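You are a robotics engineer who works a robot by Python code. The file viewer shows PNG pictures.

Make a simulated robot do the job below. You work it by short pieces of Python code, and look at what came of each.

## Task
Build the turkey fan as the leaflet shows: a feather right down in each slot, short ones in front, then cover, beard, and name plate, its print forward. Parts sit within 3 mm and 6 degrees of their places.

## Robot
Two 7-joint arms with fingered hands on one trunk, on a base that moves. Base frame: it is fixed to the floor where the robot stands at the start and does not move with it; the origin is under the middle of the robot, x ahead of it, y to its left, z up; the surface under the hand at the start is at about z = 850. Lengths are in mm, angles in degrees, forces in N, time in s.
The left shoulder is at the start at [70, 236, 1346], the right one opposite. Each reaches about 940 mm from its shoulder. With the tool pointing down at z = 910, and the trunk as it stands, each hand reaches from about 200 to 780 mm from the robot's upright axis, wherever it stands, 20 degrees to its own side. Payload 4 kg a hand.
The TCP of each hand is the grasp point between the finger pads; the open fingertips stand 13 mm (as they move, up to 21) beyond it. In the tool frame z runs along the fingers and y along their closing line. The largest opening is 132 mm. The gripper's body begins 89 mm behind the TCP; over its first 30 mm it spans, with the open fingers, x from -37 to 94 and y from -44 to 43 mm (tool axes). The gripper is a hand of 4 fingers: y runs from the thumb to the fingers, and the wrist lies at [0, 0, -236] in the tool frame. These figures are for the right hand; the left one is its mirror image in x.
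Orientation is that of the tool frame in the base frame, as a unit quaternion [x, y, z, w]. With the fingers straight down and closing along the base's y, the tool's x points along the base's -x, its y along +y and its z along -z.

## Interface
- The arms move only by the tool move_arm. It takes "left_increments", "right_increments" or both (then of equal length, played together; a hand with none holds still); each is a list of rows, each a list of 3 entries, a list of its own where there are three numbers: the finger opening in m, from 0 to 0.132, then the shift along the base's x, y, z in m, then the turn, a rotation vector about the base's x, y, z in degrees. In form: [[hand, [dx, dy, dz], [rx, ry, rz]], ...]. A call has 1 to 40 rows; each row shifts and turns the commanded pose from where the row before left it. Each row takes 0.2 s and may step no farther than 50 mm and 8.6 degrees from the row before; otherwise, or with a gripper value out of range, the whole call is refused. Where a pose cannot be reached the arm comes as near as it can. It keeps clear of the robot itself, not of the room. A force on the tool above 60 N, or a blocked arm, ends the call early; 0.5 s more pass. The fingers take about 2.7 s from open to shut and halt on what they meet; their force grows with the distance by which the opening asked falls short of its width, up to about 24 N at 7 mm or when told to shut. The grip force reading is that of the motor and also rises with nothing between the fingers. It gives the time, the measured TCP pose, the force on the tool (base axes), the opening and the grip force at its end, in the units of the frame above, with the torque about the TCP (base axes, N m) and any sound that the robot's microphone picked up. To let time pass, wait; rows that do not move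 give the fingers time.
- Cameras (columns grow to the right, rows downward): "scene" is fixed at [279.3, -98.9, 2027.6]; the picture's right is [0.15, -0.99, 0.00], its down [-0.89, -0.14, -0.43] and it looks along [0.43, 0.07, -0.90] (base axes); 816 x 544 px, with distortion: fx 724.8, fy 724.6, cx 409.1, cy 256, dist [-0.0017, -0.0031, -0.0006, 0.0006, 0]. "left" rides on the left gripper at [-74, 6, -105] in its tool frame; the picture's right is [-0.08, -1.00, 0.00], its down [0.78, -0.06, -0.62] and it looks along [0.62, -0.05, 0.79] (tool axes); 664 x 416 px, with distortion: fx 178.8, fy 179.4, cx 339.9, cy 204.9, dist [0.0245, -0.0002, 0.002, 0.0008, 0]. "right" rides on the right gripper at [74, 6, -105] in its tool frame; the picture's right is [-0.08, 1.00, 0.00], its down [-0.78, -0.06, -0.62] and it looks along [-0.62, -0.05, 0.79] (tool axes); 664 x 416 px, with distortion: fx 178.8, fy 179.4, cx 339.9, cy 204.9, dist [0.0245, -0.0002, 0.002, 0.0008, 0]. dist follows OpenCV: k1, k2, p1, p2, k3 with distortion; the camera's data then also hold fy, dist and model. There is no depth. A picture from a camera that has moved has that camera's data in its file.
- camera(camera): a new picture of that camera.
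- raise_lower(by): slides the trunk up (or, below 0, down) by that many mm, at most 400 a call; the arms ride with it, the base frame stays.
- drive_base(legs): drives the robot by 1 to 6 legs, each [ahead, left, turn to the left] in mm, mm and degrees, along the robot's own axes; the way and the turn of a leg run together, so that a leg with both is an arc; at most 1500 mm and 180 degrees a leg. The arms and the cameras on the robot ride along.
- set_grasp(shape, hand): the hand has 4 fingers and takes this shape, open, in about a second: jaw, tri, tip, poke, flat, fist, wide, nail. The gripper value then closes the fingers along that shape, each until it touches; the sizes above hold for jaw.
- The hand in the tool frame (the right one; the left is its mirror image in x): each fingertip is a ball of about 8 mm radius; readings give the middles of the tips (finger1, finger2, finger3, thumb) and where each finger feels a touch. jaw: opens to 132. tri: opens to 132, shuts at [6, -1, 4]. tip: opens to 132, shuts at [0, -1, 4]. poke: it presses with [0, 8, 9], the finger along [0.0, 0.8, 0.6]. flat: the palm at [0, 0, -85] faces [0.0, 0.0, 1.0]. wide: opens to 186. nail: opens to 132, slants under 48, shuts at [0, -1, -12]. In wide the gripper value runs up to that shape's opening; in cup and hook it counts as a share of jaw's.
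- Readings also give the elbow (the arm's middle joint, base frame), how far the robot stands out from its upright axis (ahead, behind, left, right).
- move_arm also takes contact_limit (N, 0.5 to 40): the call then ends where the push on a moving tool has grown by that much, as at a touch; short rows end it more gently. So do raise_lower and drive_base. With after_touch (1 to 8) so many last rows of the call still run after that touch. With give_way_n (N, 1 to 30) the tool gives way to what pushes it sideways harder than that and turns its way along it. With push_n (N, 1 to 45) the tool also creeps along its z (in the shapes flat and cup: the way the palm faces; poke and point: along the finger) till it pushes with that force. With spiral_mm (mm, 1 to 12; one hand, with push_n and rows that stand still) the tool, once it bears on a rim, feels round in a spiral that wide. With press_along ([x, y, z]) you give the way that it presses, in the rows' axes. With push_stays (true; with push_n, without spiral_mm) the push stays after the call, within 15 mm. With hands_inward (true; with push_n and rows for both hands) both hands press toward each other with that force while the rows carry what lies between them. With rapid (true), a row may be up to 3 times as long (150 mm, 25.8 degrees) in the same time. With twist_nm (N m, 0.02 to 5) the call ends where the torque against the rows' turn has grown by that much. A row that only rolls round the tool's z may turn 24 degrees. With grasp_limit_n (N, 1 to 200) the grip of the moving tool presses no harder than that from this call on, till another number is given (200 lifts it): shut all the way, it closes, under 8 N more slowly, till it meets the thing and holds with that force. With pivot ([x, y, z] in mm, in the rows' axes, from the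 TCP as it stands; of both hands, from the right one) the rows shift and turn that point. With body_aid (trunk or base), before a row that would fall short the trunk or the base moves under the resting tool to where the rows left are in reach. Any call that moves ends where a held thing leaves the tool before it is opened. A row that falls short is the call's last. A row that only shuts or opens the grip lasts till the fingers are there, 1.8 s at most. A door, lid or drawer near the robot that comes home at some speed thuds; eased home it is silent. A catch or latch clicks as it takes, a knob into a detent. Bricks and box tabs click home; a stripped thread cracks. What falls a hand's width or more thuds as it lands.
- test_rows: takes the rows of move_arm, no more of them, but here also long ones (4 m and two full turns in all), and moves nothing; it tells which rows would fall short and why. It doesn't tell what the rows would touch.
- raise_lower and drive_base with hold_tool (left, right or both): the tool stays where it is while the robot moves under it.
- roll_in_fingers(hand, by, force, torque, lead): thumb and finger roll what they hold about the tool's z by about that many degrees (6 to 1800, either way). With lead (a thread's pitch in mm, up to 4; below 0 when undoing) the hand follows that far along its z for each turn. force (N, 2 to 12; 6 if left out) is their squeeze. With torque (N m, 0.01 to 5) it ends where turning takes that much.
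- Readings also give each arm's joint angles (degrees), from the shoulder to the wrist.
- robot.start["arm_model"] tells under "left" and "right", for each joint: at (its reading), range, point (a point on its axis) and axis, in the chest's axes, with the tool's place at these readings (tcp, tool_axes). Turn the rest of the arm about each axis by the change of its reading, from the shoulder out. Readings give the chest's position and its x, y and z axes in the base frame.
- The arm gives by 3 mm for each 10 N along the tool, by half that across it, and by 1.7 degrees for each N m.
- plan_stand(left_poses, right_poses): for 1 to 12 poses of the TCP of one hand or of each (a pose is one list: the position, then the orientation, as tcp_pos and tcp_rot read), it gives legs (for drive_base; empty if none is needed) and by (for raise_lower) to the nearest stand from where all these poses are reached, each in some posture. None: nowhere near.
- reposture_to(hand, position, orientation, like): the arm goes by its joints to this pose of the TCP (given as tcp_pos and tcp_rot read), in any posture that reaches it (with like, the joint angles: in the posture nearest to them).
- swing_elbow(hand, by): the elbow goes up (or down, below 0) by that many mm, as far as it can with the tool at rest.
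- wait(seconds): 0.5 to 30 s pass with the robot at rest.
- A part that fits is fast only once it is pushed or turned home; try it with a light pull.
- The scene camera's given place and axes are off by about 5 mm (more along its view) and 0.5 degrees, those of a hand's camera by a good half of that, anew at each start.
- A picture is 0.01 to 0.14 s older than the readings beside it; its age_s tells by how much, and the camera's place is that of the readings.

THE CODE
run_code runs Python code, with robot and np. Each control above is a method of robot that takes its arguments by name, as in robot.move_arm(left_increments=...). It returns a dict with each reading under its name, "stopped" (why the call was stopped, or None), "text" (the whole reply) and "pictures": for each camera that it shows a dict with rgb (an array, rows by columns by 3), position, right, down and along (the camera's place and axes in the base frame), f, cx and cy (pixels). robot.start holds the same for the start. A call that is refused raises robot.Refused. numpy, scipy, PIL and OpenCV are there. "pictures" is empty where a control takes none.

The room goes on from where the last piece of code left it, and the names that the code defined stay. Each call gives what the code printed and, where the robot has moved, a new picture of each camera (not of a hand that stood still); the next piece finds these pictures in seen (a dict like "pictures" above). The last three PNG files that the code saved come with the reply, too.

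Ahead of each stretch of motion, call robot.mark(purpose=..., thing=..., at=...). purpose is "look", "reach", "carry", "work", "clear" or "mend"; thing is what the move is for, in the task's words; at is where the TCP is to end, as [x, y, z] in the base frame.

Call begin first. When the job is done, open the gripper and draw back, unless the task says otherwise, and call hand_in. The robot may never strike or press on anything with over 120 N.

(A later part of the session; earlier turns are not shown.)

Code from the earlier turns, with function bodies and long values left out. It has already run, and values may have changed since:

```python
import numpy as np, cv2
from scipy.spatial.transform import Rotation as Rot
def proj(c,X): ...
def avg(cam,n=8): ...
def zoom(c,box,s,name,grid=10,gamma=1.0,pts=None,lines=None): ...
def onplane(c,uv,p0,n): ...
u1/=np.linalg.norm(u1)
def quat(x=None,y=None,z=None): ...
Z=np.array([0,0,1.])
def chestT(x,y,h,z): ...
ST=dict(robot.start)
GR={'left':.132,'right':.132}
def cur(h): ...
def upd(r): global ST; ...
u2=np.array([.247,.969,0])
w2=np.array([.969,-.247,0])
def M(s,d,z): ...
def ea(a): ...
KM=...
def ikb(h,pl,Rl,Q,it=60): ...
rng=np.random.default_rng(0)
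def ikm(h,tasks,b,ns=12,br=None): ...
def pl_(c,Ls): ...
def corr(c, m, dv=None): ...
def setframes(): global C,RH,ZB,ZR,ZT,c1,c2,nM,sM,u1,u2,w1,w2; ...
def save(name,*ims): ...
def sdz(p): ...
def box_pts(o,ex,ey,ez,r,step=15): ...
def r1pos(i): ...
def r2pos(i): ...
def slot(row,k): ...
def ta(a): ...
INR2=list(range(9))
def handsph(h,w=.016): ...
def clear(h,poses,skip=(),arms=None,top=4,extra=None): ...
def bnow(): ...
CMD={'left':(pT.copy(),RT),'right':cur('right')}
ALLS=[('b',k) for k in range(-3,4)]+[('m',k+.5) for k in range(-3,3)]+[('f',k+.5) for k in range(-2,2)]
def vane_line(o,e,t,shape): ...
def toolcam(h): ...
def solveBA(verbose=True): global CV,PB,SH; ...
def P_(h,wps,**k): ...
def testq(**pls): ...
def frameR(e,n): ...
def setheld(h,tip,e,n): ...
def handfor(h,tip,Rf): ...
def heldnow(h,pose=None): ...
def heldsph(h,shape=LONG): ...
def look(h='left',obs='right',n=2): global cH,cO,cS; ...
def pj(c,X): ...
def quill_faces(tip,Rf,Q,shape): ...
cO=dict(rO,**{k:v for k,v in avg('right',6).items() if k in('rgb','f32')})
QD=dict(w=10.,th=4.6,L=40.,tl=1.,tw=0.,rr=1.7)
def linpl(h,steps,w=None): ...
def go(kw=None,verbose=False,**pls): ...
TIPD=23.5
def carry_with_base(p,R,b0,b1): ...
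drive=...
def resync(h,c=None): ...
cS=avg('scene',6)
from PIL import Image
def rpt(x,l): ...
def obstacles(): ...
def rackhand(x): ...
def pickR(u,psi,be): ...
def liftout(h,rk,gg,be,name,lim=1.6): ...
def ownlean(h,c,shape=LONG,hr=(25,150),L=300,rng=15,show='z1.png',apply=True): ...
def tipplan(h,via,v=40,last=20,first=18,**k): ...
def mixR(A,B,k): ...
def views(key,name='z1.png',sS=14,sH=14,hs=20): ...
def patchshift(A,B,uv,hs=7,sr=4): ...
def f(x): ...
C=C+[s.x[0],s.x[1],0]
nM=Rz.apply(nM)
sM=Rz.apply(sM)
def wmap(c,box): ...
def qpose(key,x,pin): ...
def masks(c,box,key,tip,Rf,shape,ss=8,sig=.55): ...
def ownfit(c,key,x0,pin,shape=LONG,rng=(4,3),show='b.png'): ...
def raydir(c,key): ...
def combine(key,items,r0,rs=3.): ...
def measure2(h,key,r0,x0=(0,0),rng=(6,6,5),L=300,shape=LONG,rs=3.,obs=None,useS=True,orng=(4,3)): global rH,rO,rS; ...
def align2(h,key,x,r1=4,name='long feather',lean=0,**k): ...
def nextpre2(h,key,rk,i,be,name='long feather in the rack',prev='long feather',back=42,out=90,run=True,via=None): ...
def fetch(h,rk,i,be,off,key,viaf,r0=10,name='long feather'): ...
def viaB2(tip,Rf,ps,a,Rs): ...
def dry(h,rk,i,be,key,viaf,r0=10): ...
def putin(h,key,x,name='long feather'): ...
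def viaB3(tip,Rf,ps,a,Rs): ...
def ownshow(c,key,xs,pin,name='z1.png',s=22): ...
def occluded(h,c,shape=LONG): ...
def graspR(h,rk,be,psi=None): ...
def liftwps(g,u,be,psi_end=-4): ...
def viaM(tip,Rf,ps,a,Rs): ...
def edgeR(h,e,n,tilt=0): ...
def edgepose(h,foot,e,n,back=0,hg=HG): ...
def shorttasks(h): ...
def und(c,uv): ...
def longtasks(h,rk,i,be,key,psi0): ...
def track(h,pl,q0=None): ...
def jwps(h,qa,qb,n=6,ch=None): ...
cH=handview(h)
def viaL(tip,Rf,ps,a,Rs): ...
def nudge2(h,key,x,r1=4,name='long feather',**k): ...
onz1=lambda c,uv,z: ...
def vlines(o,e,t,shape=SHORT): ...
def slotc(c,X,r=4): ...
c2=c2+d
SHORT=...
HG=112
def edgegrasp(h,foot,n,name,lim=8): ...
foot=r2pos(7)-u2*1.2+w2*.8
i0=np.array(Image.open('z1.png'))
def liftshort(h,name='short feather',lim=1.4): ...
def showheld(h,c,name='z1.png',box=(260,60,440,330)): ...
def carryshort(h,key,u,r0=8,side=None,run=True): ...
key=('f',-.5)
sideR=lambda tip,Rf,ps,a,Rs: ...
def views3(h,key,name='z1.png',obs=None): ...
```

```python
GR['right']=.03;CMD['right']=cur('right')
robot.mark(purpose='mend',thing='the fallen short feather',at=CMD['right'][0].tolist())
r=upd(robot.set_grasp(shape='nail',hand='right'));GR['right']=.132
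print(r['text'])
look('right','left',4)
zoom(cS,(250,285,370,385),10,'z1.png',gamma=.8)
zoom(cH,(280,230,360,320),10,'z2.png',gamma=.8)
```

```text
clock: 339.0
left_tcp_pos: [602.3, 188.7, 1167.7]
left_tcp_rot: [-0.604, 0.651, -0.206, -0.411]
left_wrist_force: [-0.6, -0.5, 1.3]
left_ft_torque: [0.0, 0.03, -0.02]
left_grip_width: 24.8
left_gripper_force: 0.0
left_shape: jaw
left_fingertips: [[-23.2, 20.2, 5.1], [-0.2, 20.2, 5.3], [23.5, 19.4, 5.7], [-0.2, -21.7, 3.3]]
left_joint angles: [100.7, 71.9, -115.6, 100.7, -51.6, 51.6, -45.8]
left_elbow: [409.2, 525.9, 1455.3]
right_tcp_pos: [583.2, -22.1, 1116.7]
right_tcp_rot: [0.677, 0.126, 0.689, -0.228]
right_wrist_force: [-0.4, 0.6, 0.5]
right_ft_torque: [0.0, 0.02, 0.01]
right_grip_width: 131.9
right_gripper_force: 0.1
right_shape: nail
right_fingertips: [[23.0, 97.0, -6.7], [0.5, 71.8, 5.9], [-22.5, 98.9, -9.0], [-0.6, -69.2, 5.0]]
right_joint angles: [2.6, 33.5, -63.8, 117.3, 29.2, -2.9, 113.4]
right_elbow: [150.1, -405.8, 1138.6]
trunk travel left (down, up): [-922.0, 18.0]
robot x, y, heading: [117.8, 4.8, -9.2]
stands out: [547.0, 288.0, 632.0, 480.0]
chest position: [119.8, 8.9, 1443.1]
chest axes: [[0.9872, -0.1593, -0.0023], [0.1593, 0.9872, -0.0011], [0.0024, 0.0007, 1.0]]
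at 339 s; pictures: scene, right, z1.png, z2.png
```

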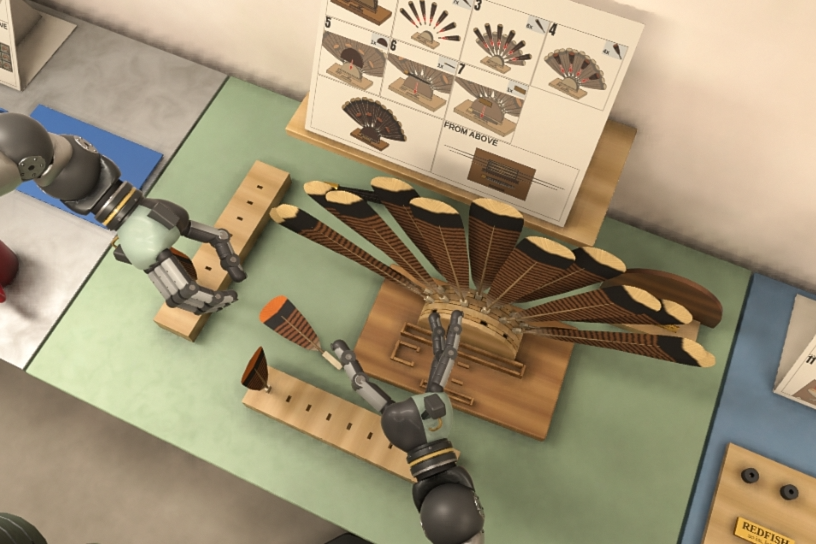

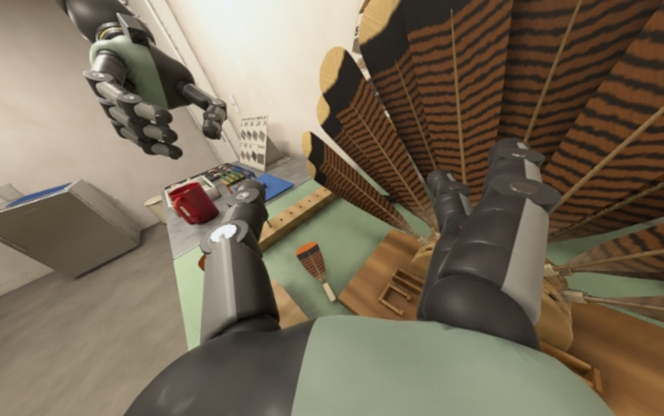

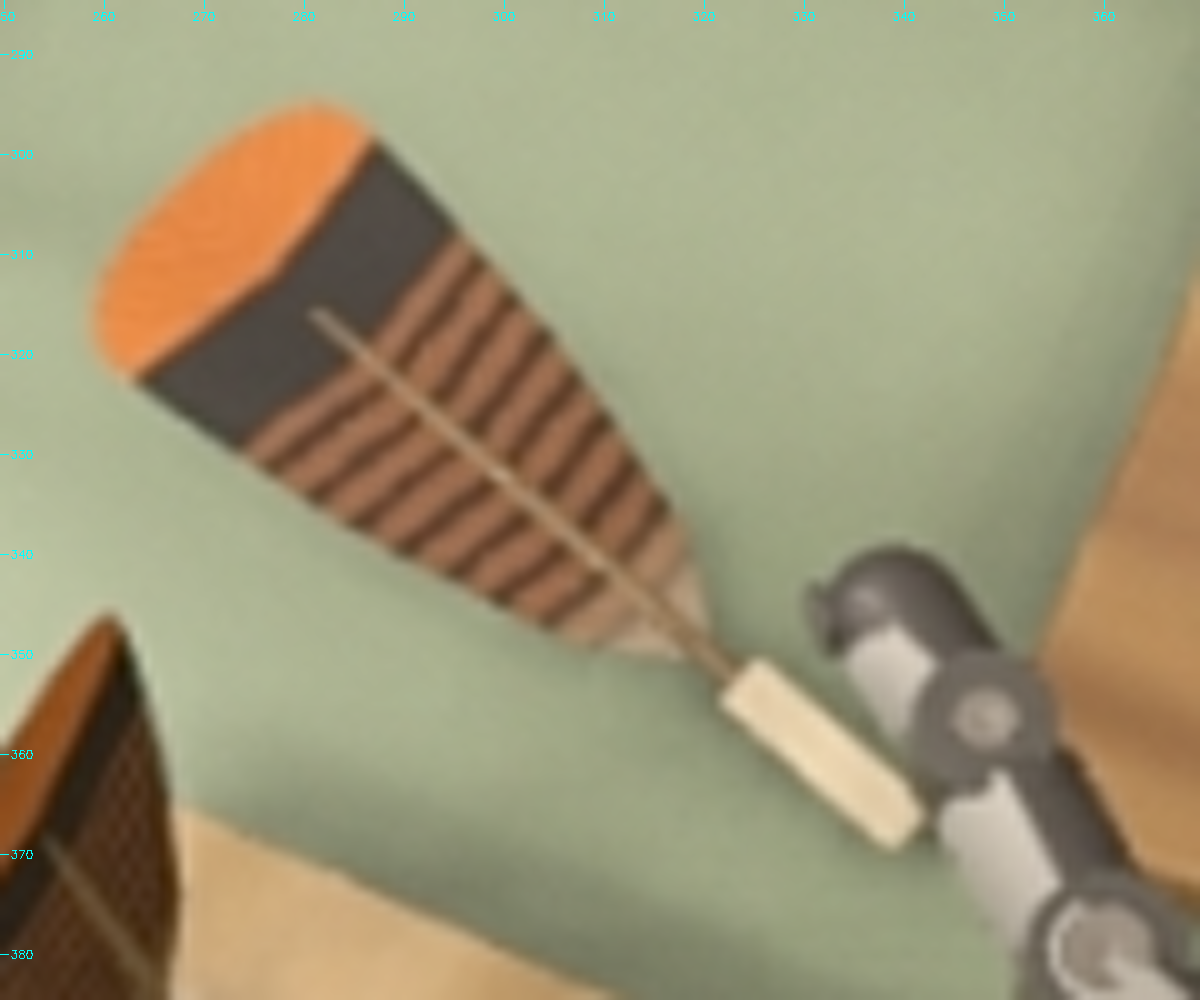

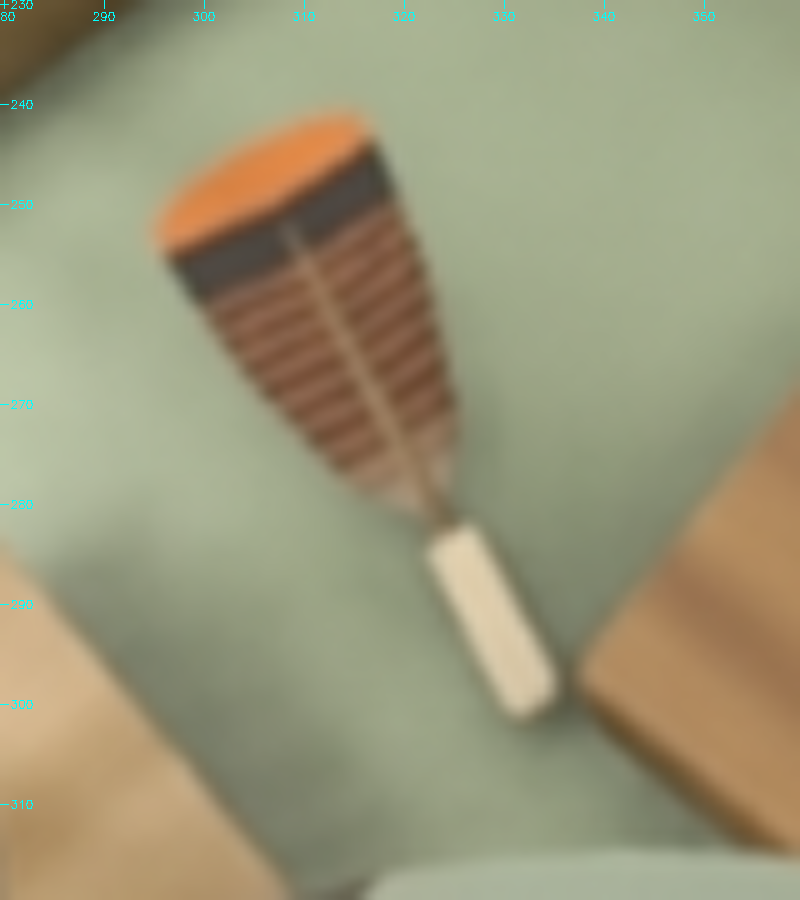

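```python
qt=onz1(cS,(340.4,367.8),ZT+4.5);qb=onz1(cS,(323.5,352.5),ZT+4.5);ra=onz1(cS,(281,315.8),ZT+2);eF=(ra-qt)*[1,1,0];eF/=np.linalg.norm(eF)
print(qt,qb,np.linalg.norm(qb-qt),eF,sdz(qt),sdz(qb))
print('own',onz1(cH,(333.3,300.3),ZT+4.5),onz1(cH,(324.7,283.3),ZT+4.5))
gq=qt+eF*33.5;yF=np.cross(-Z,eF);print('pinch',sdz(gq),'y dir',yF,yF@sM,yF@nM,'e',eF@sM,eF@nM)
for sx in(-23,23):print('spare',sdz(gq+eF*sx+yF*98))
print('to rack back edge along -y',[((gq-yF*k)-c2)@(-w2)-35 for k in(0,30,45,60)],((gq-yF*45)-c2)@u2)
```

```text
[606.43  70.17 855.56] [628.18 103.75 855.56] 40.007617680669355 [ 0.53  0.85 -0.  ] [ 180.9  -151.48  855.56] [ 218.27 -137.19  855.56]
own [603.4   67.6  855.56] [625.38 101.71 855.56]
pinch [ 212.34 -139.93  855.56] y dir [ 0.85 -0.53  0.  ] -0.3447018081549036 0.9387122367662735 e 0.9387122367662735 0.3447018081549036
spare [156.97 -55.86 855.56]
spare [200.15 -40.01 855.56]
to rack back edge along -y [np.float64(61.36287051170493), np.float64(32.75790073383831), np.float64(18.455415844905012), np.float64(4.152930955971705)] 105.11563053827577
at 339 s; pictures: none, as the robot has not moved
```

```python
SHAPE={'left':'jaw','right':'nail'};_hs0=handsph
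def handsph(h,w=.016):
    S=_hs0(h,w)
    if SHAPE[h]=='jaw':return S
    S=S.copy()
    for j,x in((0,-23),(2,23)):
        ch=np.array([[98,-8,8.7],[90,-28,9],[68,-58,11],[30,-92,13]]);k=0
        for a,b in zip(ch[:-1],ch[1:]):
            for t in np.linspace(0,1,5):q=a+(b-a)*t;S[j*15+k]=[x,q[0],q[1],q[2]];k+=1
    return S
_obs1=obstacles
def obstacles():
    O=_obs1();O['base']=box_pts(np.r_[C[:2],0],sM,nM,Z,[(-169,169),(-147,51),(ZB-20,ZB)],6)
    O['ribs']=np.array([M(s,d,z) for s in np.arange(-105,106,5) for d in(-66,-57,-48) for z in(880,887)]+[M(s,d,883) for s in np.arange(-44,45,5) for d in(-140,-127)]+[M(s,d,881) for s in np.arange(65,104,5) for d in(-113,-78)])
    return O
def tiltedR(h,e,n,th):
    t=np.radians(th);e=np.array(e);n=np.array(n);return quat(x=(e*np.cos(t)+n*np.sin(t))*(1 if h=='right' else -1),z=n*np.cos(t)-e*np.sin(t))
eG=Rot.from_euler('z',18,degrees=True).apply(eF);RG=quat(x=eG,z=-Z);preN=np.r_[gq[:2],ZT+50]
p,R=CMD['right']
plR=P_('right',[(np.array([575,40,1010.]),mixR(R,RG,.55),.06),(preN+Z*25-nM*8,mixR(R,RG,.97),.03),(preN,RG,.022)],v=[40,40,18],w=7,blend=[50,15])
A=track('right',plR);clear('right',plR,arms=A,top=6)
RsL=tiltedR('left',Z,u1,30);pqL=r1pos(0)+Z*11;tL=(pqL-RsL.apply([0,0,75]),RsL)
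p,R=CMD['left'];q0=np.array(ST['left_joint angles'])
Ra=quat(x=[0,-1,0],z=[.25,-.25,-.93])if False else None
sc,Q,A_=ikm('left',[('',*tL)],bnow(),30,'B');qT=Q[0];print(qT.round(),sc)
J=jwps('left',q0,qT,4);print([(j[0].round(),j[1].apply([0,0,1]).round(2)) for j in J])
plL=P_('left',[(np.array([585,250,1165.]),J[0][1],.025),(np.array([570,300,1130.]),J[1][1],.025),(np.array([570,345,1060.]),J[2][1],.025),(*tL,.025)],v=45,w=8.3,blend=40)
A=track('left',plL);clear('left',plL,arms=A,top=5);print(len(plL),len(plR));testq(left=plL,right=plR)
```

```text
right track margins [27, 27, 26, 25, 24, 24, 24, 25, 26, 29, 29, 24, 18, 11, 7, 5, 6, 1, -22, -30] end q [ 55. -23. -64.  25. -70. -48. 128.]
right clear [('rack2', 28.2, 19, 50), ('base', 31.2, 19, 0), ('table', 36.5, 19, 45), ('m2.5', 37.2, 14, 30), ('r2_8', 37.3, 18, 63), ('b3', 45.6, 15, 30)]
[-39.  67. -22. 105.  28.  -5. 147.] [25.2]
[(array([ 616.,  128., 1087.]), array([-0.09, -0.86, -0.5 ])), (array([ 635.,  117., 1025.]), array([ 0.23, -0.88, -0.41])), (array([644., 199., 968.]), array([ 0.61, -0.67, -0.42]))]
left track margins [32, 32, 32, 33, 33, 35, 37, 39, 39, 39, 38, 37, 35, 33, 31, 29, 26, 24, 21, 19, 18, 16, 16, 16, 18, 20, 23, 21, 15, 12, 11] end q [  32.   77. -112.  103.   52.  -14.  161.]
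left clear [('rack1', 26.2, 30, 30), ('r1_0', 40.5, 30, 0), ('table', 50.1, 30, 30), ('r1_1', 76.4, 30, 0), ('m2.5', 106.9, 0, 56)]
31 20
["right hand would fall short: row 17, 18 (row 17: the arm would meet the robot's body; short by 6.0 mm and 1.0 degrees; the last pose is in reach with the trunk moved by -100.0 mm; with body_aid the robot looks for a place from which the rows are in reach)"]
at 339 s; pictures: scene
```

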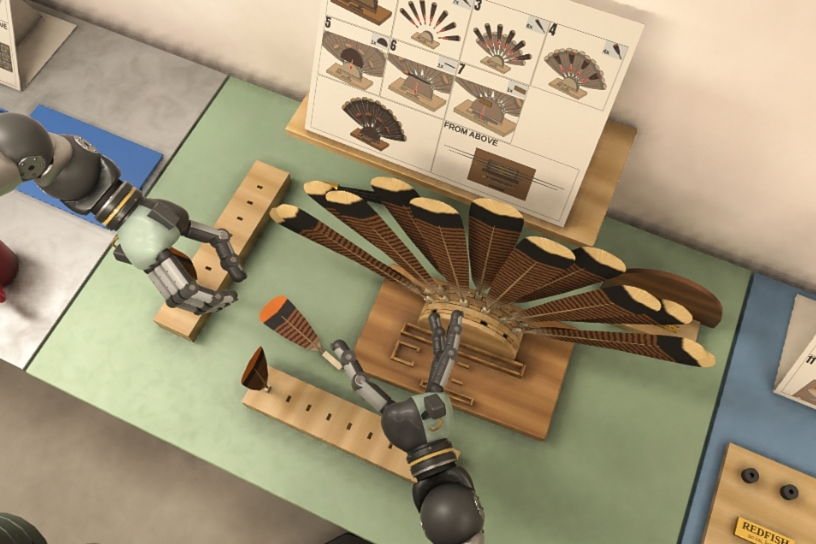

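```python
def ikc(h,tasks,b,ns=14,q0=(20,30,-70,90,0,10,120),sg=18):
    c,Rch=chestT(*b);pl=np.repeat([Rch.T@(t[1]-c) for t in tasks],ns,0);Rl=np.repeat([Rch.T@t[2].as_matrix() for t in tasks],ns,0)
    Q=np.clip(np.array(q0)+rng.normal(0,sg,(len(pl),7)),KM[h]['lo']+2,KM[h]['hi']-2);Q,err,mg,P=ikb(h,pl,Rl,Q)
    sc=np.where(err<2,mg,-err/5).reshape(-1,ns);i=sc.argmax(1)+np.arange(len(tasks))*ns
    return sc.max(1),Q[i],P[i]@Rch.T+c
def qpose2(h,foot,e,n,th,up=11,back=0):
    R=tiltedR(h,e,n,th);return foot+np.array(e)*up-R.apply([0,-1,4.3+back]),R
def qtasks(h,th=28):
    T_=[]
    if h=='right':
        T_+=[('nail',np.r_[gq[:2],ZT+8],RG),('nail+',np.r_[gq[:2],ZT+70],RG),('p8',*qpose2(h,r2pos(8),Z,u2,th))]
        ps,a=slot('f',-.5);T_+=[('f-.5n',*qpose2(h,ps,ea(a),nM,0)),('f-.5n+',*qpose2(h,ps,ea(a),nM,0,55,30))];ks=(-1.5,)
    else:
        T_+=[('p0',*qpose2(h,r1pos(0),Z,u1,th)),('p0b',*qpose2(h,r1pos(0),Z,u1,th,11,50)),('p1',*qpose2(h,r1pos(1),Z,u1,th))];ks=(.5,1.5)
    for k in ks:
        ps,a=slot('f',k);T_+=[('f%g'%k,*qpose2(h,ps,ea(a),nM,th)),('f%g+'%k,*qpose2(h,ps,ea(a),nM,th,55,30))]
    return T_
for h in('right','left'):print(h,[t[0] for t in qtasks(h)])
for b in[(118,5,-9,1443),(118,5,-9,1340),(118,5,-9,1280),(150,60,-5,1340),(160,100,-5,1380),(160,100,-5,1320),(150,100,5,1340),(180,130,-5,1400),(120,100,0,1320)]:
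    print(b,[ikc(h,qtasks(h),b)[0].round().astype(int).tolist() for h in('right','left')])
```

```text
right ['nail', 'nail+', 'p8', 'f-.5n', 'f-.5n+', 'f-1.5', 'f-1.5+']
left ['p0', 'p0b', 'p1', 'f0.5', 'f0.5+', 'f1.5', 'f1.5+']
(118, 5, -9, 1443) [[0, 0, 36, 30, 32, 26, 22], [38, 28, 32, 38, 34, 28, 25]]
(118, 5, -9, 1340) [[0, 2, 41, 32, 30, 22, 16], [27, 14, 29, 32, 22, 27, 20]]
(118, 5, -9, 1280) [[2, -1, 40, 31, 21, 18, 9], [10, 18, 11, 23, 17, 23, 13]]
(150, 60, -5, 1340) [[0, 0, 37, 32, 21, 19, 10], [27, 20, 30, 23, 15, 31, 23]]
(160, 100, -5, 1380) [[3, 4, 41, 37, 26, 17, 11], [31, 24, 34, 19, 16, 30, 31]]
(160, 100, -5, 1320) [[4, -9, 31, 27, 16, 14, 3], [21, 14, 24, 18, 14, 31, 24]]
(150, 100, 5, 1340) [[-7, -18, 29, 26, 16, 12, 4], [29, 21, 33, 17, 20, 24, 30]]
(180, 130, -5, 1400) [[4, -4, 40, 38, 28, 18, 12], [33, 25, 35, 18, 15, 28, 33]]
(120, 100, 0, 1320) [[5, -8, 33, 29, 18, 15, 4], [27, 19, 31, 21, 26, 26, 30]]
at 339 s; pictures: none, as the robot has not moved
```

```python
T_=qtasks('right')[:2]
for b in[(118,5,-9,1443),(118,5,-9,1340),(180,130,-5,1400),(200,200,-10,1443),(220,200,0,1443),(230,120,10,1443),(200,100,0,1443),(250,200,-15,1443),(150,250,-15,1443),(230,60,-8,1443)]:
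    sc,Q,A=ikc('right',T_,b,30,(70,20,-100,70,-40,0,110),35);print(b,sc.round(),Q[0].round(),A[0][3].round())
RL2=quat(x=eG,z=-Z);T2=[('n',np.r_[gq[:2],ZT+8],RL2),('n+',np.r_[gq[:2],ZT+70],RL2)]
sc,Q,A=ikm('left',T2,bnow(),30,'B');print('left, camera toward quill tip',sc.round(),Q.round())
ps,a=slot('f',.5);Rd=quat(x=ea(a),z=nM);T3=[('i',ps+ea(a)*10,Rd)]
sc,Q,A=ikm('left',T3,bnow(),40,None);print(sc.round(),Q.round(),A[0][3].round())
```

```text
(118, 5, -9, 1443) [0. 0.] [ 35. -23. -40.  38. -33. -76.  82.] [ 372. -119. 1202.]
(118, 5, -9, 1340) [0. 2.] [ 68. -23. -89.  39. -80. -20. 154.] [ 459. -123. 1227.]
(180, 130, -5, 1400) [15.  8.] [   8.   -5.  -33.   91.   -0. -100.   42.] [ 307.  -70. 1063.]
(200, 200, -10, 1443) [18.  3.] [  6.  -5. -20.  86. -42. -95.  67.] [ 299.  -13. 1103.]
(220, 200, 0, 1443) [ 8. 10.] [ 51.  27. -88.  93. -74. -34. 164.] [ 544. -166. 1242.]
(230, 120, 10, 1443) [19. 15.] [ -4.   6. -34. 101.  31. -96.  28.] [ 347. -118. 1095.]
(200, 100, 0, 1443) [17. 10.] [  6.  -6. -23.  85. -42. -95.  80.] [ 335.  -88. 1104.]
(250, 200, -15, 1443) [20. 10.] [ -0.  -3. -29.  93. -28. -95.  56.] [ 293.  -22. 1097.]
(150, 250, -15, 1443) [20. 15.] [  67.    7. -106.   67.  -64.  -14.  149.] [ 459.  -92. 1298.]
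(230, 60, -8, 1443) [13. 12.] [  9. -10. -37.  79. -40. -93.  85.] [ 357. -119. 1113.]
left, camera toward quill tip [27. 23.] [[  70.   29. -111.   84.  -57.  -14.  139.]
 [  79.   31. -114.   93.  -61.  -11.  146.]]
[25.] [[  8.   2. -63.  71.  59.   2. -56.]] [ 284.  198. 1101.]
at 339 s; pictures: none, as the robot has not moved
```

```python
def tr(h,pl,b,q0):
    c,Rch=chestT(*b);q=np.array(q0,float);out=[]
    for p,R,*_ in pl:
        Q,e,mg,P=ikb(h,np.array([Rch.T@(p-c)]),np.array([Rch.T@R.as_matrix()]),np.array([q]),it=14);q=Q[0];out.append(round(mg[0]) if e[0]<2 else -round(e[0]))
    return out,q
for b in[(150,250,-15,1443),(120,200,-15,1443),(140,180,-15,1443),(120,230,-20,1443),(110,200,-15,1380),(130,150,-15,1443),(130,150,-22,1443),(100,260,-12,1400)]:
    TR=qtasks('right');s1,Q1,_=ikc('right',TR[:2],b,24,(67,7,-106,67,-64,-14,149),10);s2,_,_=ikc('right',TR[2:],b);s3,_,_=ikc('left',qtasks('left'),b)
    print(b,s1.round(),Q1[0].round(),s2.round(),s3.round())
```

```text
(150, 250, -15, 1443) [19. 15.] [  66.    8. -104.   67.  -65.  -15.  148.] [57. 41. 43. 23. 19.] [41. 33. 44.  7. 10. 14. 23.]
(120, 200, -15, 1443) [18. 15.] [  65.   -3. -103.   52.  -66.  -13.  145.] [53. 43. 46. 24. 20.] [42. 34. 45. 16. 19. 20. 28.]
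(140, 180, -15, 1443) [17. 13.] [  64.   -3. -102.   57.  -67.  -16.  149.] [53. 44. 44. 23. 19.] [40. 33. 43. 18. 16. 23. 30.]
(120, 230, -20, 1443) [16. 16.] [ 62.  -7. -97.  45. -68. -17. 135.] [51. 43. 43. 24. 21.] [41. 33. 44. 16. 18. 20. 28.]
(110, 200, -15, 1380) [15. 11.] [  74.   -2. -106.   62.  -69.   -7.  153.] [51. 47. 37. 20. 15.] [32. 24. 35. 19. 24. 24. 30.]
(130, 150, -15, 1443) [14. 12.] [ 60.  -9. -94.  47. -69. -22. 142.] [50. 42. 45. 25. 19.] [41. 34. 41. 21. 20. 26. 31.]
(130, 150, -22, 1443) [3. 7.] [ 57. -20. -91.  32. -68. -24. 130.] [42. 41. 45. 26. 22.] [34. 33. 38. 24. 20. 28. 31.]
(100, 260, -12, 1400) [19. 16.] [  73.    9. -107.   65.  -65.   -7.  149.] [52. 44. 41. 22. 17.] [39. 30. 43.  4. 11. 12. 20.]
at 339 s; pictures: none, as the robot has not moved
```

```python
B3=np.array([125,187,-14.]);B0=np.array(ST['robot x, y, heading'])
for h in CMD:
    Ps=[carry_with_base(*CMD[h],B0,B0+(B3-B0)*k)+(GR[h],) for k in np.linspace(0,1,6)];clear(h,Ps,top=3)
robot.mark(purpose='mend',thing='the fallen short feather',at=carry_with_base(*CMD['right'],B0,B3)[0].tolist())
r=drive(B3)
for h in CMD:resync(h,avg(h,1))
p,R=CMD['right']
plR=P_('right',[(preN+Z*95-nM*25-sM*5,mixR(R,RG,.7),.05),(preN+Z*25-nM*6,mixR(R,RG,.98),.026),(preN,RG,.022)],v=[40,40,18],w=7.5,blend=[40,15])
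A=track('right',plR);clear('right',plR,arms=A,top=6)
RsL=tiltedR('left',Z,u1,28);tL=(pqL-RsL.apply([0,0,85]),RsL)
q0=np.array(ST['left_joint angles']);qT=ikc('left',[('',*tL)],bnow(),30,(0,30,-50,90,10,0,120),12)[1][0];print(q0,qT.round())
J=jwps('left',q0,qT,4);print([(j[0].round(),j[1].apply([0,0,1]).round(2)) for j in J])
plL=P_('left',[(np.array([600,340,1170.]),J[0][1],.025),(np.array([580,355,1140.]),J[1][1],.025),(np.array([570,368,1060.]),J[2][1],.025),(*tL,.025)],v=45,w=8.3,blend=40)
A=track('left',plL);clear('left',plL,arms=A,top=5);print(len(plL),len(plR));testq(left=plL,right=plR)
```

```text
left clear [('m2.5', 106.9, 0, 56), ('r2_8', 117.2, 0, 0), ('r1_0', 121.4, 5, 45)]
right clear [('m0.5', 70.5, 0, 30), ('m-0.5', 71.3, 0, 30), ('r2_8', 79.9, 5, 55)]
base [122.2 190.7 -14.1] None
left [ 623.2  328.6 1168.1] [ 2.3  -4.34 -1.35] [-0.09  0.05  0.08]
right [ 586.2  120.4 1117. ] [ 2.59 -1.54  0.5 ] [-0.12  0.01  0.05]
tcp by camera reading [ 624.21  331.49 1168.25] by arm [ 623.2  328.6 1168.1]
tcp by camera reading [ 586.62  119.72 1117.15] by arm [ 586.2  120.4 1117. ]
right track margins [27, 27, 26, 25, 24, 23, 23, 24, 25, 27, 25, 21, 19, 14, 10, 7, 7, 8, 10, 11] end q [ 66.   1. -95.  61. -73. -19. 149.]
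right clear [('r2_8', 13.8, 7, 45), ('rack2', 28.2, 19, 50), ('base', 31.2, 19, 0), ('m2.5', 35.8, 13, 30), ('table', 36.5, 19, 45), ('b3', 43.5, 15, 30)]
[ 100.7   71.9 -115.6  100.7  -51.6   51.6  -45.7] [-20.  55. -51. 115.  47. -21. 126.]
[(array([ 621.,  233., 1081.]), array([-0.17, -0.84, -0.51])), (array([ 622.,  169., 1039.]), array([ 0.16, -0.93, -0.34])), (array([ 635.,  207., 1000.]), array([ 0.6 , -0.75, -0.29]))]
left track margins [32, 32, 33, 35, 38, 36, 34, 32, 31, 29, 28, 27, 26, 25, 24, 24, 24, 23, 23, 23, 24, 24, 25, 23, 20, 18, 17, 16, 17, 18, 19] end q [ 13.  61. -94. 113.  65. -29. 135.]
left clear [('rack1', 34.3, 30, 30), ('r1_0', 51.2, 30, 0), ('table', 52.3, 30, 30), ('r1_1', 87.2, 30, 0), ('rack2', 122.0, 30, 56)]
31 20
['every row is in reach']
at 341 s; pictures: scene, right, left
```

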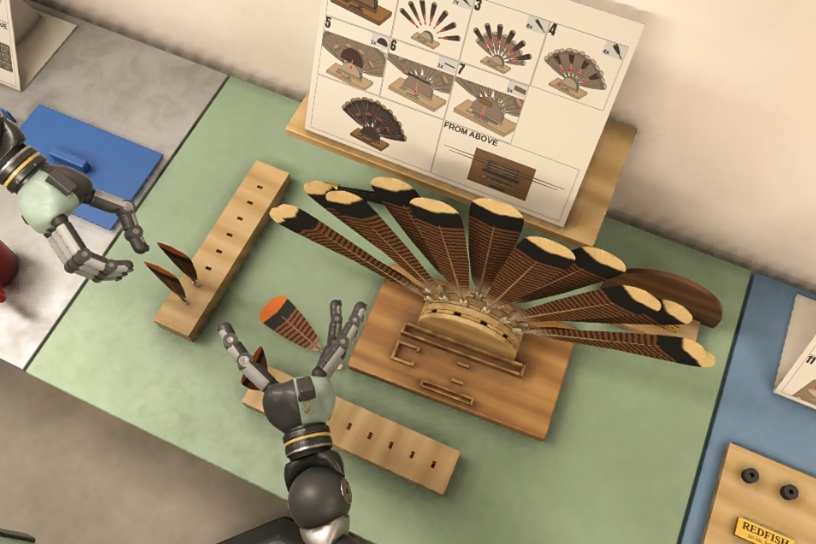

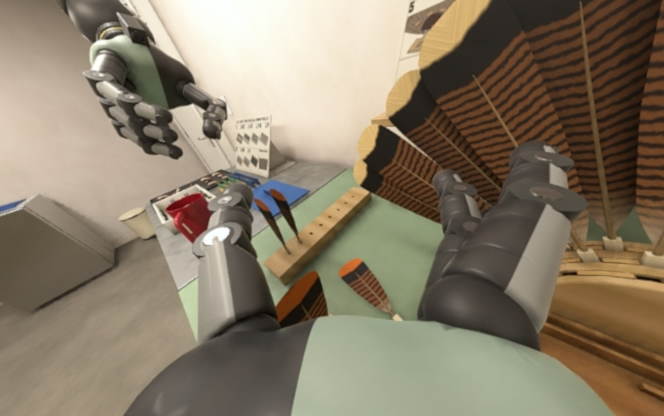

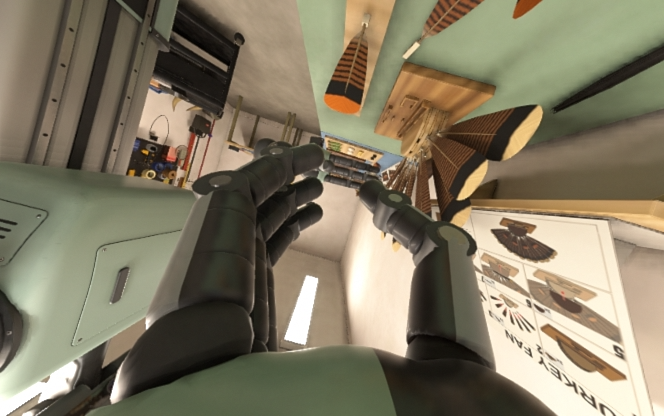

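```python
p,R=CMD['right']
plR=P_('right',[(preN+Z*130-nM*12-sM*25,mixR(R,RG,.55),.03),(preN+Z*30-nM*3,mixR(R,RG,.96),.022),(preN,RG,.022)],v=[36,40,18],w=7.5,blend=[40,15])
plR=[(p_,R_,max(.022,.132-.012*i)) for i,(p_,R_,_) in enumerate(plR)]
A=track('right',plR);clear('right',plR,arms=A,top=6)
if testq(left=plL,right=plR):
    robot.mark(purpose='mend',thing='the fallen short feather',at=preN.tolist());r=go(left=plL,right=plR)
    print(r['right_fingertips']);look('right','left',4)
    Lf=[vane_line(qt+eF*TIPD-Z*2,eF,yF,SHORT),np.array([qt+eF*i+yF*j for i,j in((0,-5),(0,5),(38.5,5),(38.5,-5),(0,-5))])]
    zoom(cH,(230,60,450,280),5,'z1.png',gamma=.8,lines=pl_(cH,Lf),pts=[proj(cH,gq)])
```

```text
right track margins [27, 27, 26, 25, 23, 23, 23, 24, 25, 28, 25, 22, 20, 15, 11, 8, 7, 9, 10, 11] end q [ 66.   1. -95.  61. -73. -19. 149.]
right clear [('m2.5', 23.3, 13, 30), ('rack2', 28.2, 19, 50), ('base', 31.2, 19, 0), ('table', 36.5, 19, 45), ('b3', 36.6, 15, 30), ('r2_8', 37.5, 19, 63)]
['every row is in reach']
left rows 30 err [-2.26 -0.69  0.38] [-0.   -0.09  0.01]
right rows 19 err [ 0.53 -0.52  1.04] [-0.01  0.57 -0.05]
stopped: None clock 347.6
left pos [594.4, 368.2, 935.0] rot [0.115, 0.849, -0.069, 0.511] F [0.4, 0.0, -0.4] w 25.1 gf 0.1 q [25.0, 59.2, -111.4, 112.3, 73.1, -31.4, 136.4] elbow [389.7, 658.1, 1256.2]
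right pos [624.8, 98.0, 902.1] rot [0.789, 0.614, -0.004, -0.003] F [0.8, -0.3, -0.4] w 22.9 gf 0.1 q [63.0, 1.2, -89.2, 60.7, -76.3, -23.2, 146.9] elbow [440.7, -108.9, 1286.4]
[[23.3, 103.1, -12.3], [0.1, 19.5, -10.7], [-23.2, 100.0, -9.6], [0.3, -21.4, -11.5]]
at 348 s; pictures: scene, right, left, z1.png
```

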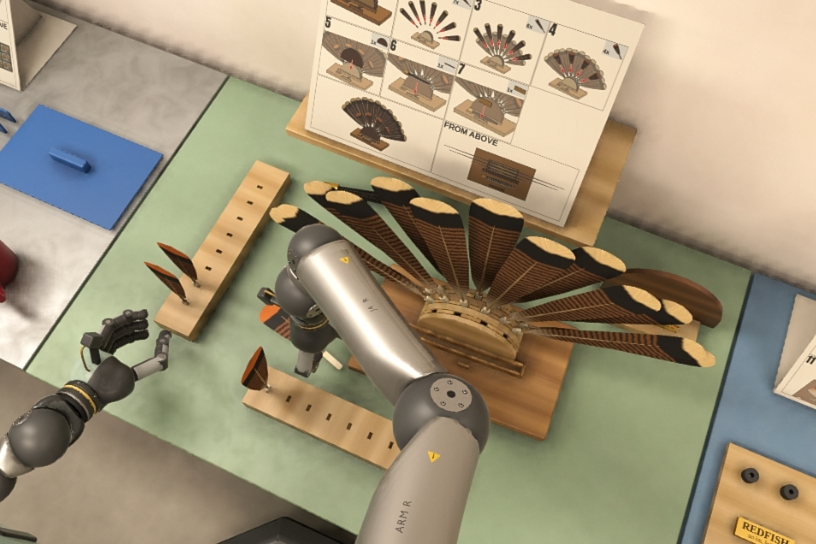

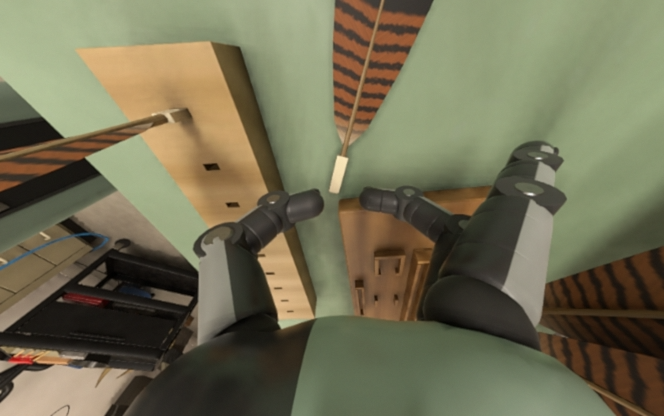

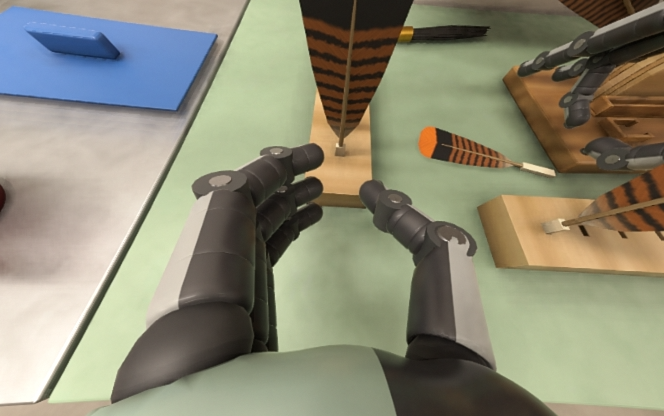

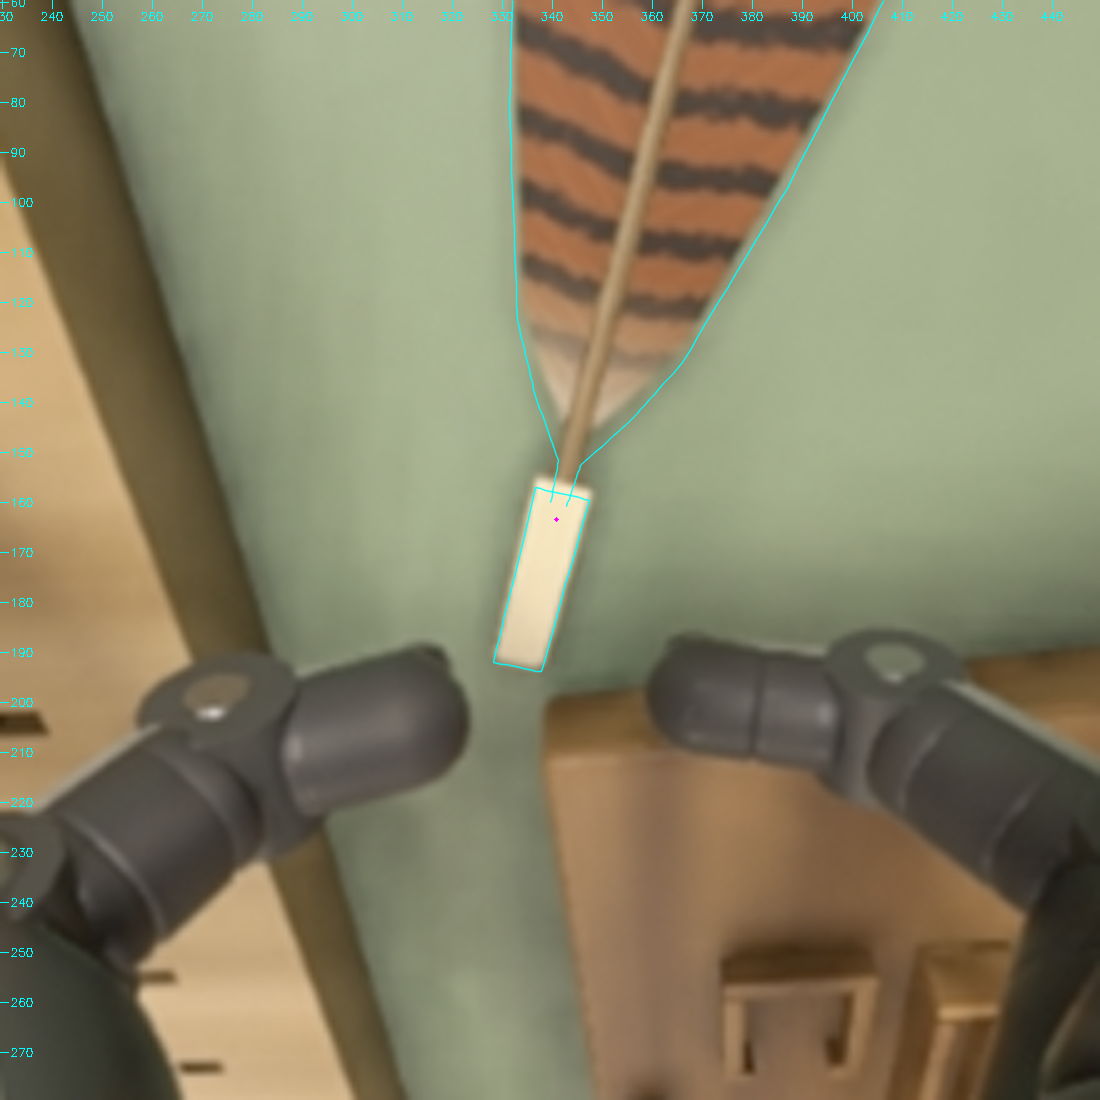

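```python
tc=corr(toolcam('right'),PB['right']);tc=dict(cH,**{k:tc[k] for k in('position','right','down','along')})
for nm,uv,x_ in(('thumb DIP',(272.5,198),10),('thumb PIP',(220,238),11),('f2 DIP',(408.5,192),9),('spare DIP',(520,190),32),('thumb ball',(310,203),0),('f2 ball',(371,198.5),0)):print(nm,onplane(tc,uv,[x_,0,0],[1,0,0]).round(1))
e_top=[onz1(cH,uv,ZR) for uv in((210,41),(282,300))];p,R=CMD['right'];print('rack top back edge in tool',[R.inv().apply(e-p).round(1) for e in e_top])
b_top=[onz1(cH,uv,ZB) for uv in((339,212),(440,202))];print('base top left edge in tool',[R.inv().apply(e-p).round(1) for e in b_top])
qe=[onz1(cH,uv,ZT+4.7) for uv in((333.2,193.2),(342.4,156.3))];print('quill ends in tool',[R.inv().apply(e-p).round(1) for e in qe])
zoom(cO,(540,60,664,190),8,'z1.png',gamma=.7)
```

```text
thumb DIP [ 10.  -41.4 -17.7]
thumb PIP [ 11.  -56.5 -49.4]
f2 DIP [  9.   40.3 -19.1]
spare DIP [ 32.   63.  -54.6]
thumb ball [  0.  -20.8 -11.9]
f2 ball [  0.   19.8 -11.1]
rack top back edge in tool [array([ 84. , -60.2,  17.3]), array([-196.5, -101.9,   17.3])]
base top left edge in tool [array([-43.3,  -5. ,  28.3]), array([-38.2,  90.6,  28.3])]
quill ends in tool [array([-32.1, -10.1,  45.3]), array([ 6.7,  2. , 45.3])]
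at 348 s; pictures: z1.png
```

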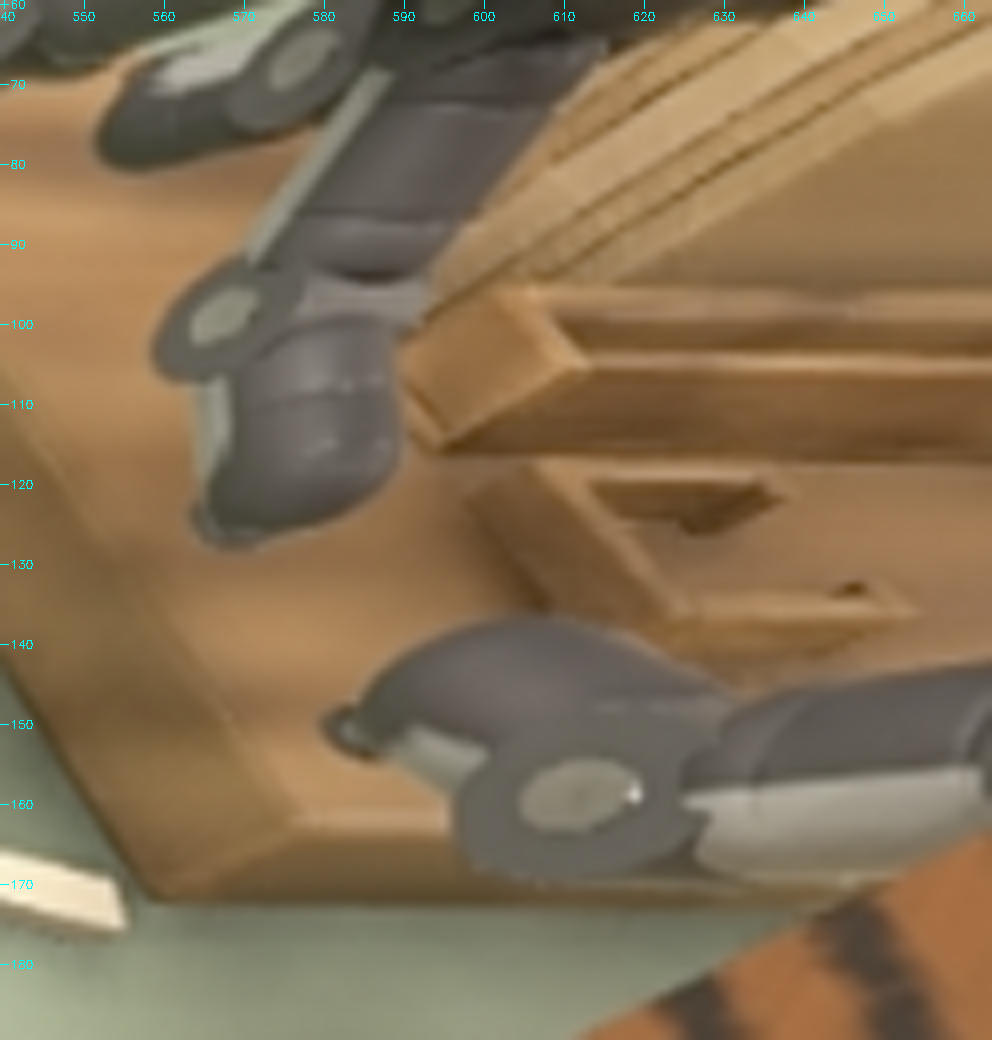

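```python
p,R=CMD['right'];R2_=R*Rot.from_euler('x',-1.0,degrees=True);print('spare height change',R2_.apply([0,100,0])[2])
tg=p+R.apply([1.5,.9,0]);tg[2]=ZT+3
robot.mark(purpose='mend',thing='the fallen short feather',at=tg.tolist())
r=go({'contact_limit':3},right=P_('right',[(np.r_[tg[:2],ZT+30],R2_),(tg,R2_)],v=5,blend=5,acc=.6))
if not r['stopped']:
    r=upd(robot.move_arm(right_increments=[[.022,[0,0,0],[0,0,0]]]*4,push_n=3));print(r['stopped'],r['right_tcp_pos'],r['right_wrist_force'],r.get('right_touch'),r['right_fingertips'])
    print([l for l in r['text'].split('\n') if 'push' in l or 'touch' in l])
look('right','left',3);zoom(cH,(260,110,420,260),6,'z1.png',gamma=.8);zoom(cO,(470,110,664,200),6,'z2.png',gamma=.7)
```

```text
spare height change 1.7452406437283523
right rows 11 err [-1.11 -2.76 -1.46] [ 0.44  0.54 -0.21]
stopped: None clock 350.1
right pos [624.4, 97.0, 852.6] rot [0.79, 0.613, 0.004, 0.001] F [-0.3, 0.3, 0.4] w 22.9 gf 0.1 q [59.3, -1.0, -91.8, 53.1, -69.0, -23.5, 140.4] elbow [431.1, -92.7, 1269.4]
None [623.6, 99.3, 850.3] [1.5, 0.6, 0.5] [None, None, None, [0.8, -62.0, -33.9]] [[23.3, 103.1, -12.3], [0.1, 19.5, -10.7], [-23.2, 100.0, -9.6], [0.3, -21.4, -11.5]]
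['right_touch: [-, -, -, [0.8, -62.0, -33.9]]']
at 351 s; pictures: scene, right, z1.png, z2.png
```

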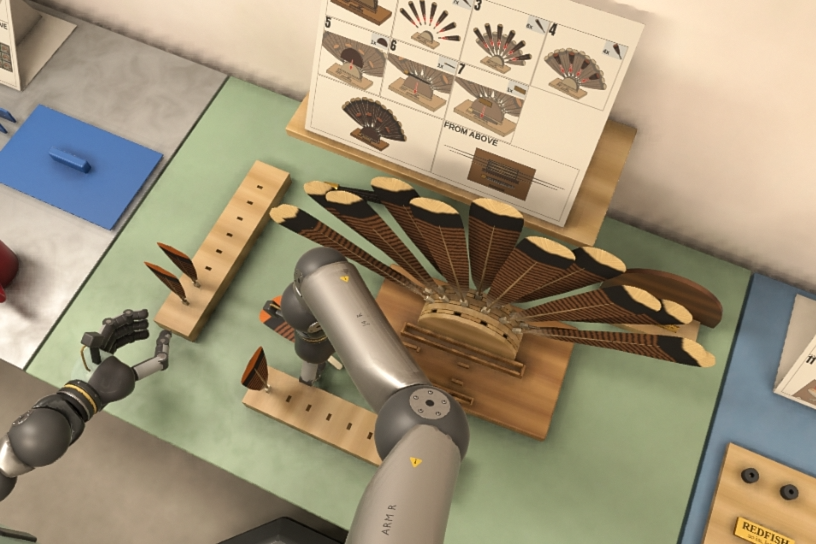

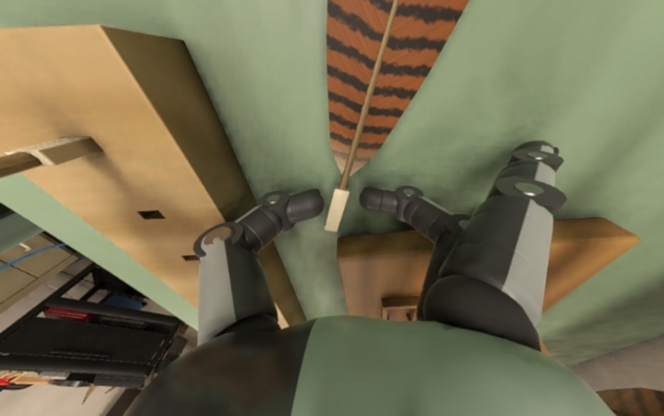

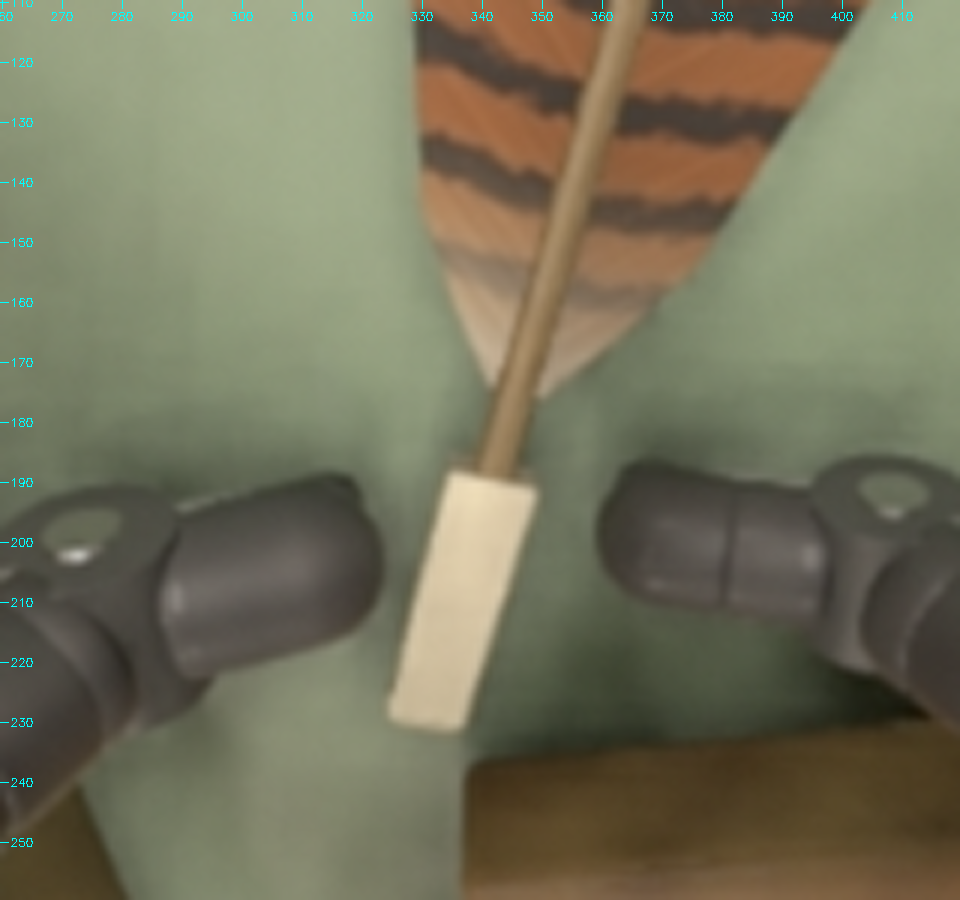

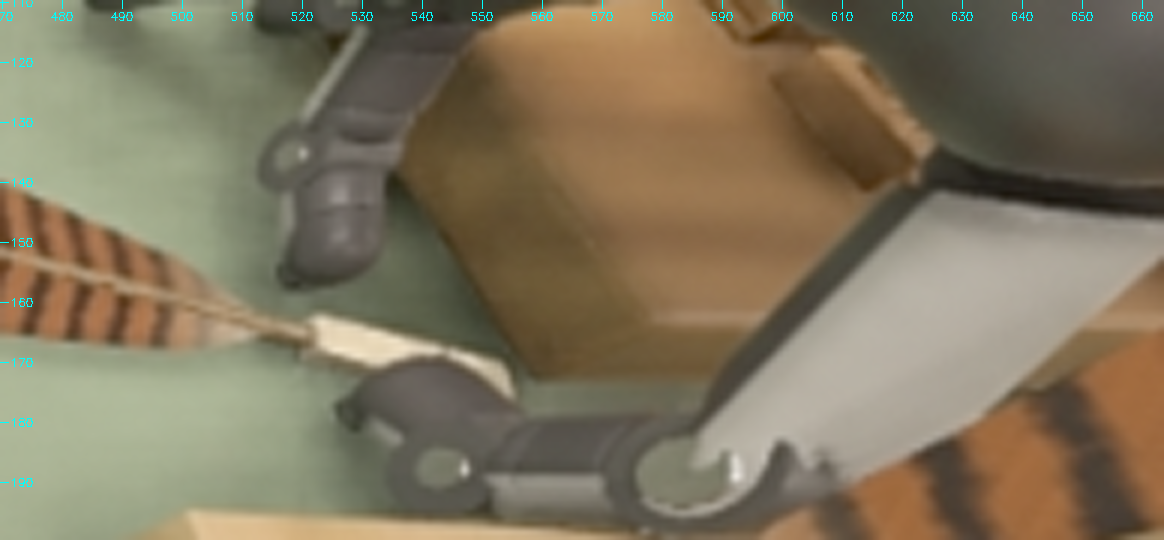

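```python
r=upd(robot.move_arm(right_increments=[[.017,[0,0,0],[0,0,0]]]*6,push_n=3));GR['right']=.017
print(r['stopped'],r['right_tcp_pos'],r['right_wrist_force'],r.get('right_mean force'),r.get('right_touch'),r['right_fingertips'],r['right_grip_width'])
look('right','left',3);zoom(cH,(260,110,420,260),6,'z1.png',gamma=.8);zoom(cO,(470,110,664,200),6,'z2.png',gamma=.7)
```

```text
None [625.4, 98.2, 845.8] [0.7, -0.3, 4.9] [1.19, -0.25, 2.67] [None, [-0.1, 16.5, -3.1], None, [0.0, -62.6, -36.9]] [[22.9, 102.7, -13.4], [0.5, 15.5, -11.2], [-23.1, 104.0, -12.3], [-0.6, -17.0, -13.0]] 16.8
at 353 s; pictures: scene, right, z1.png, z2.png
```

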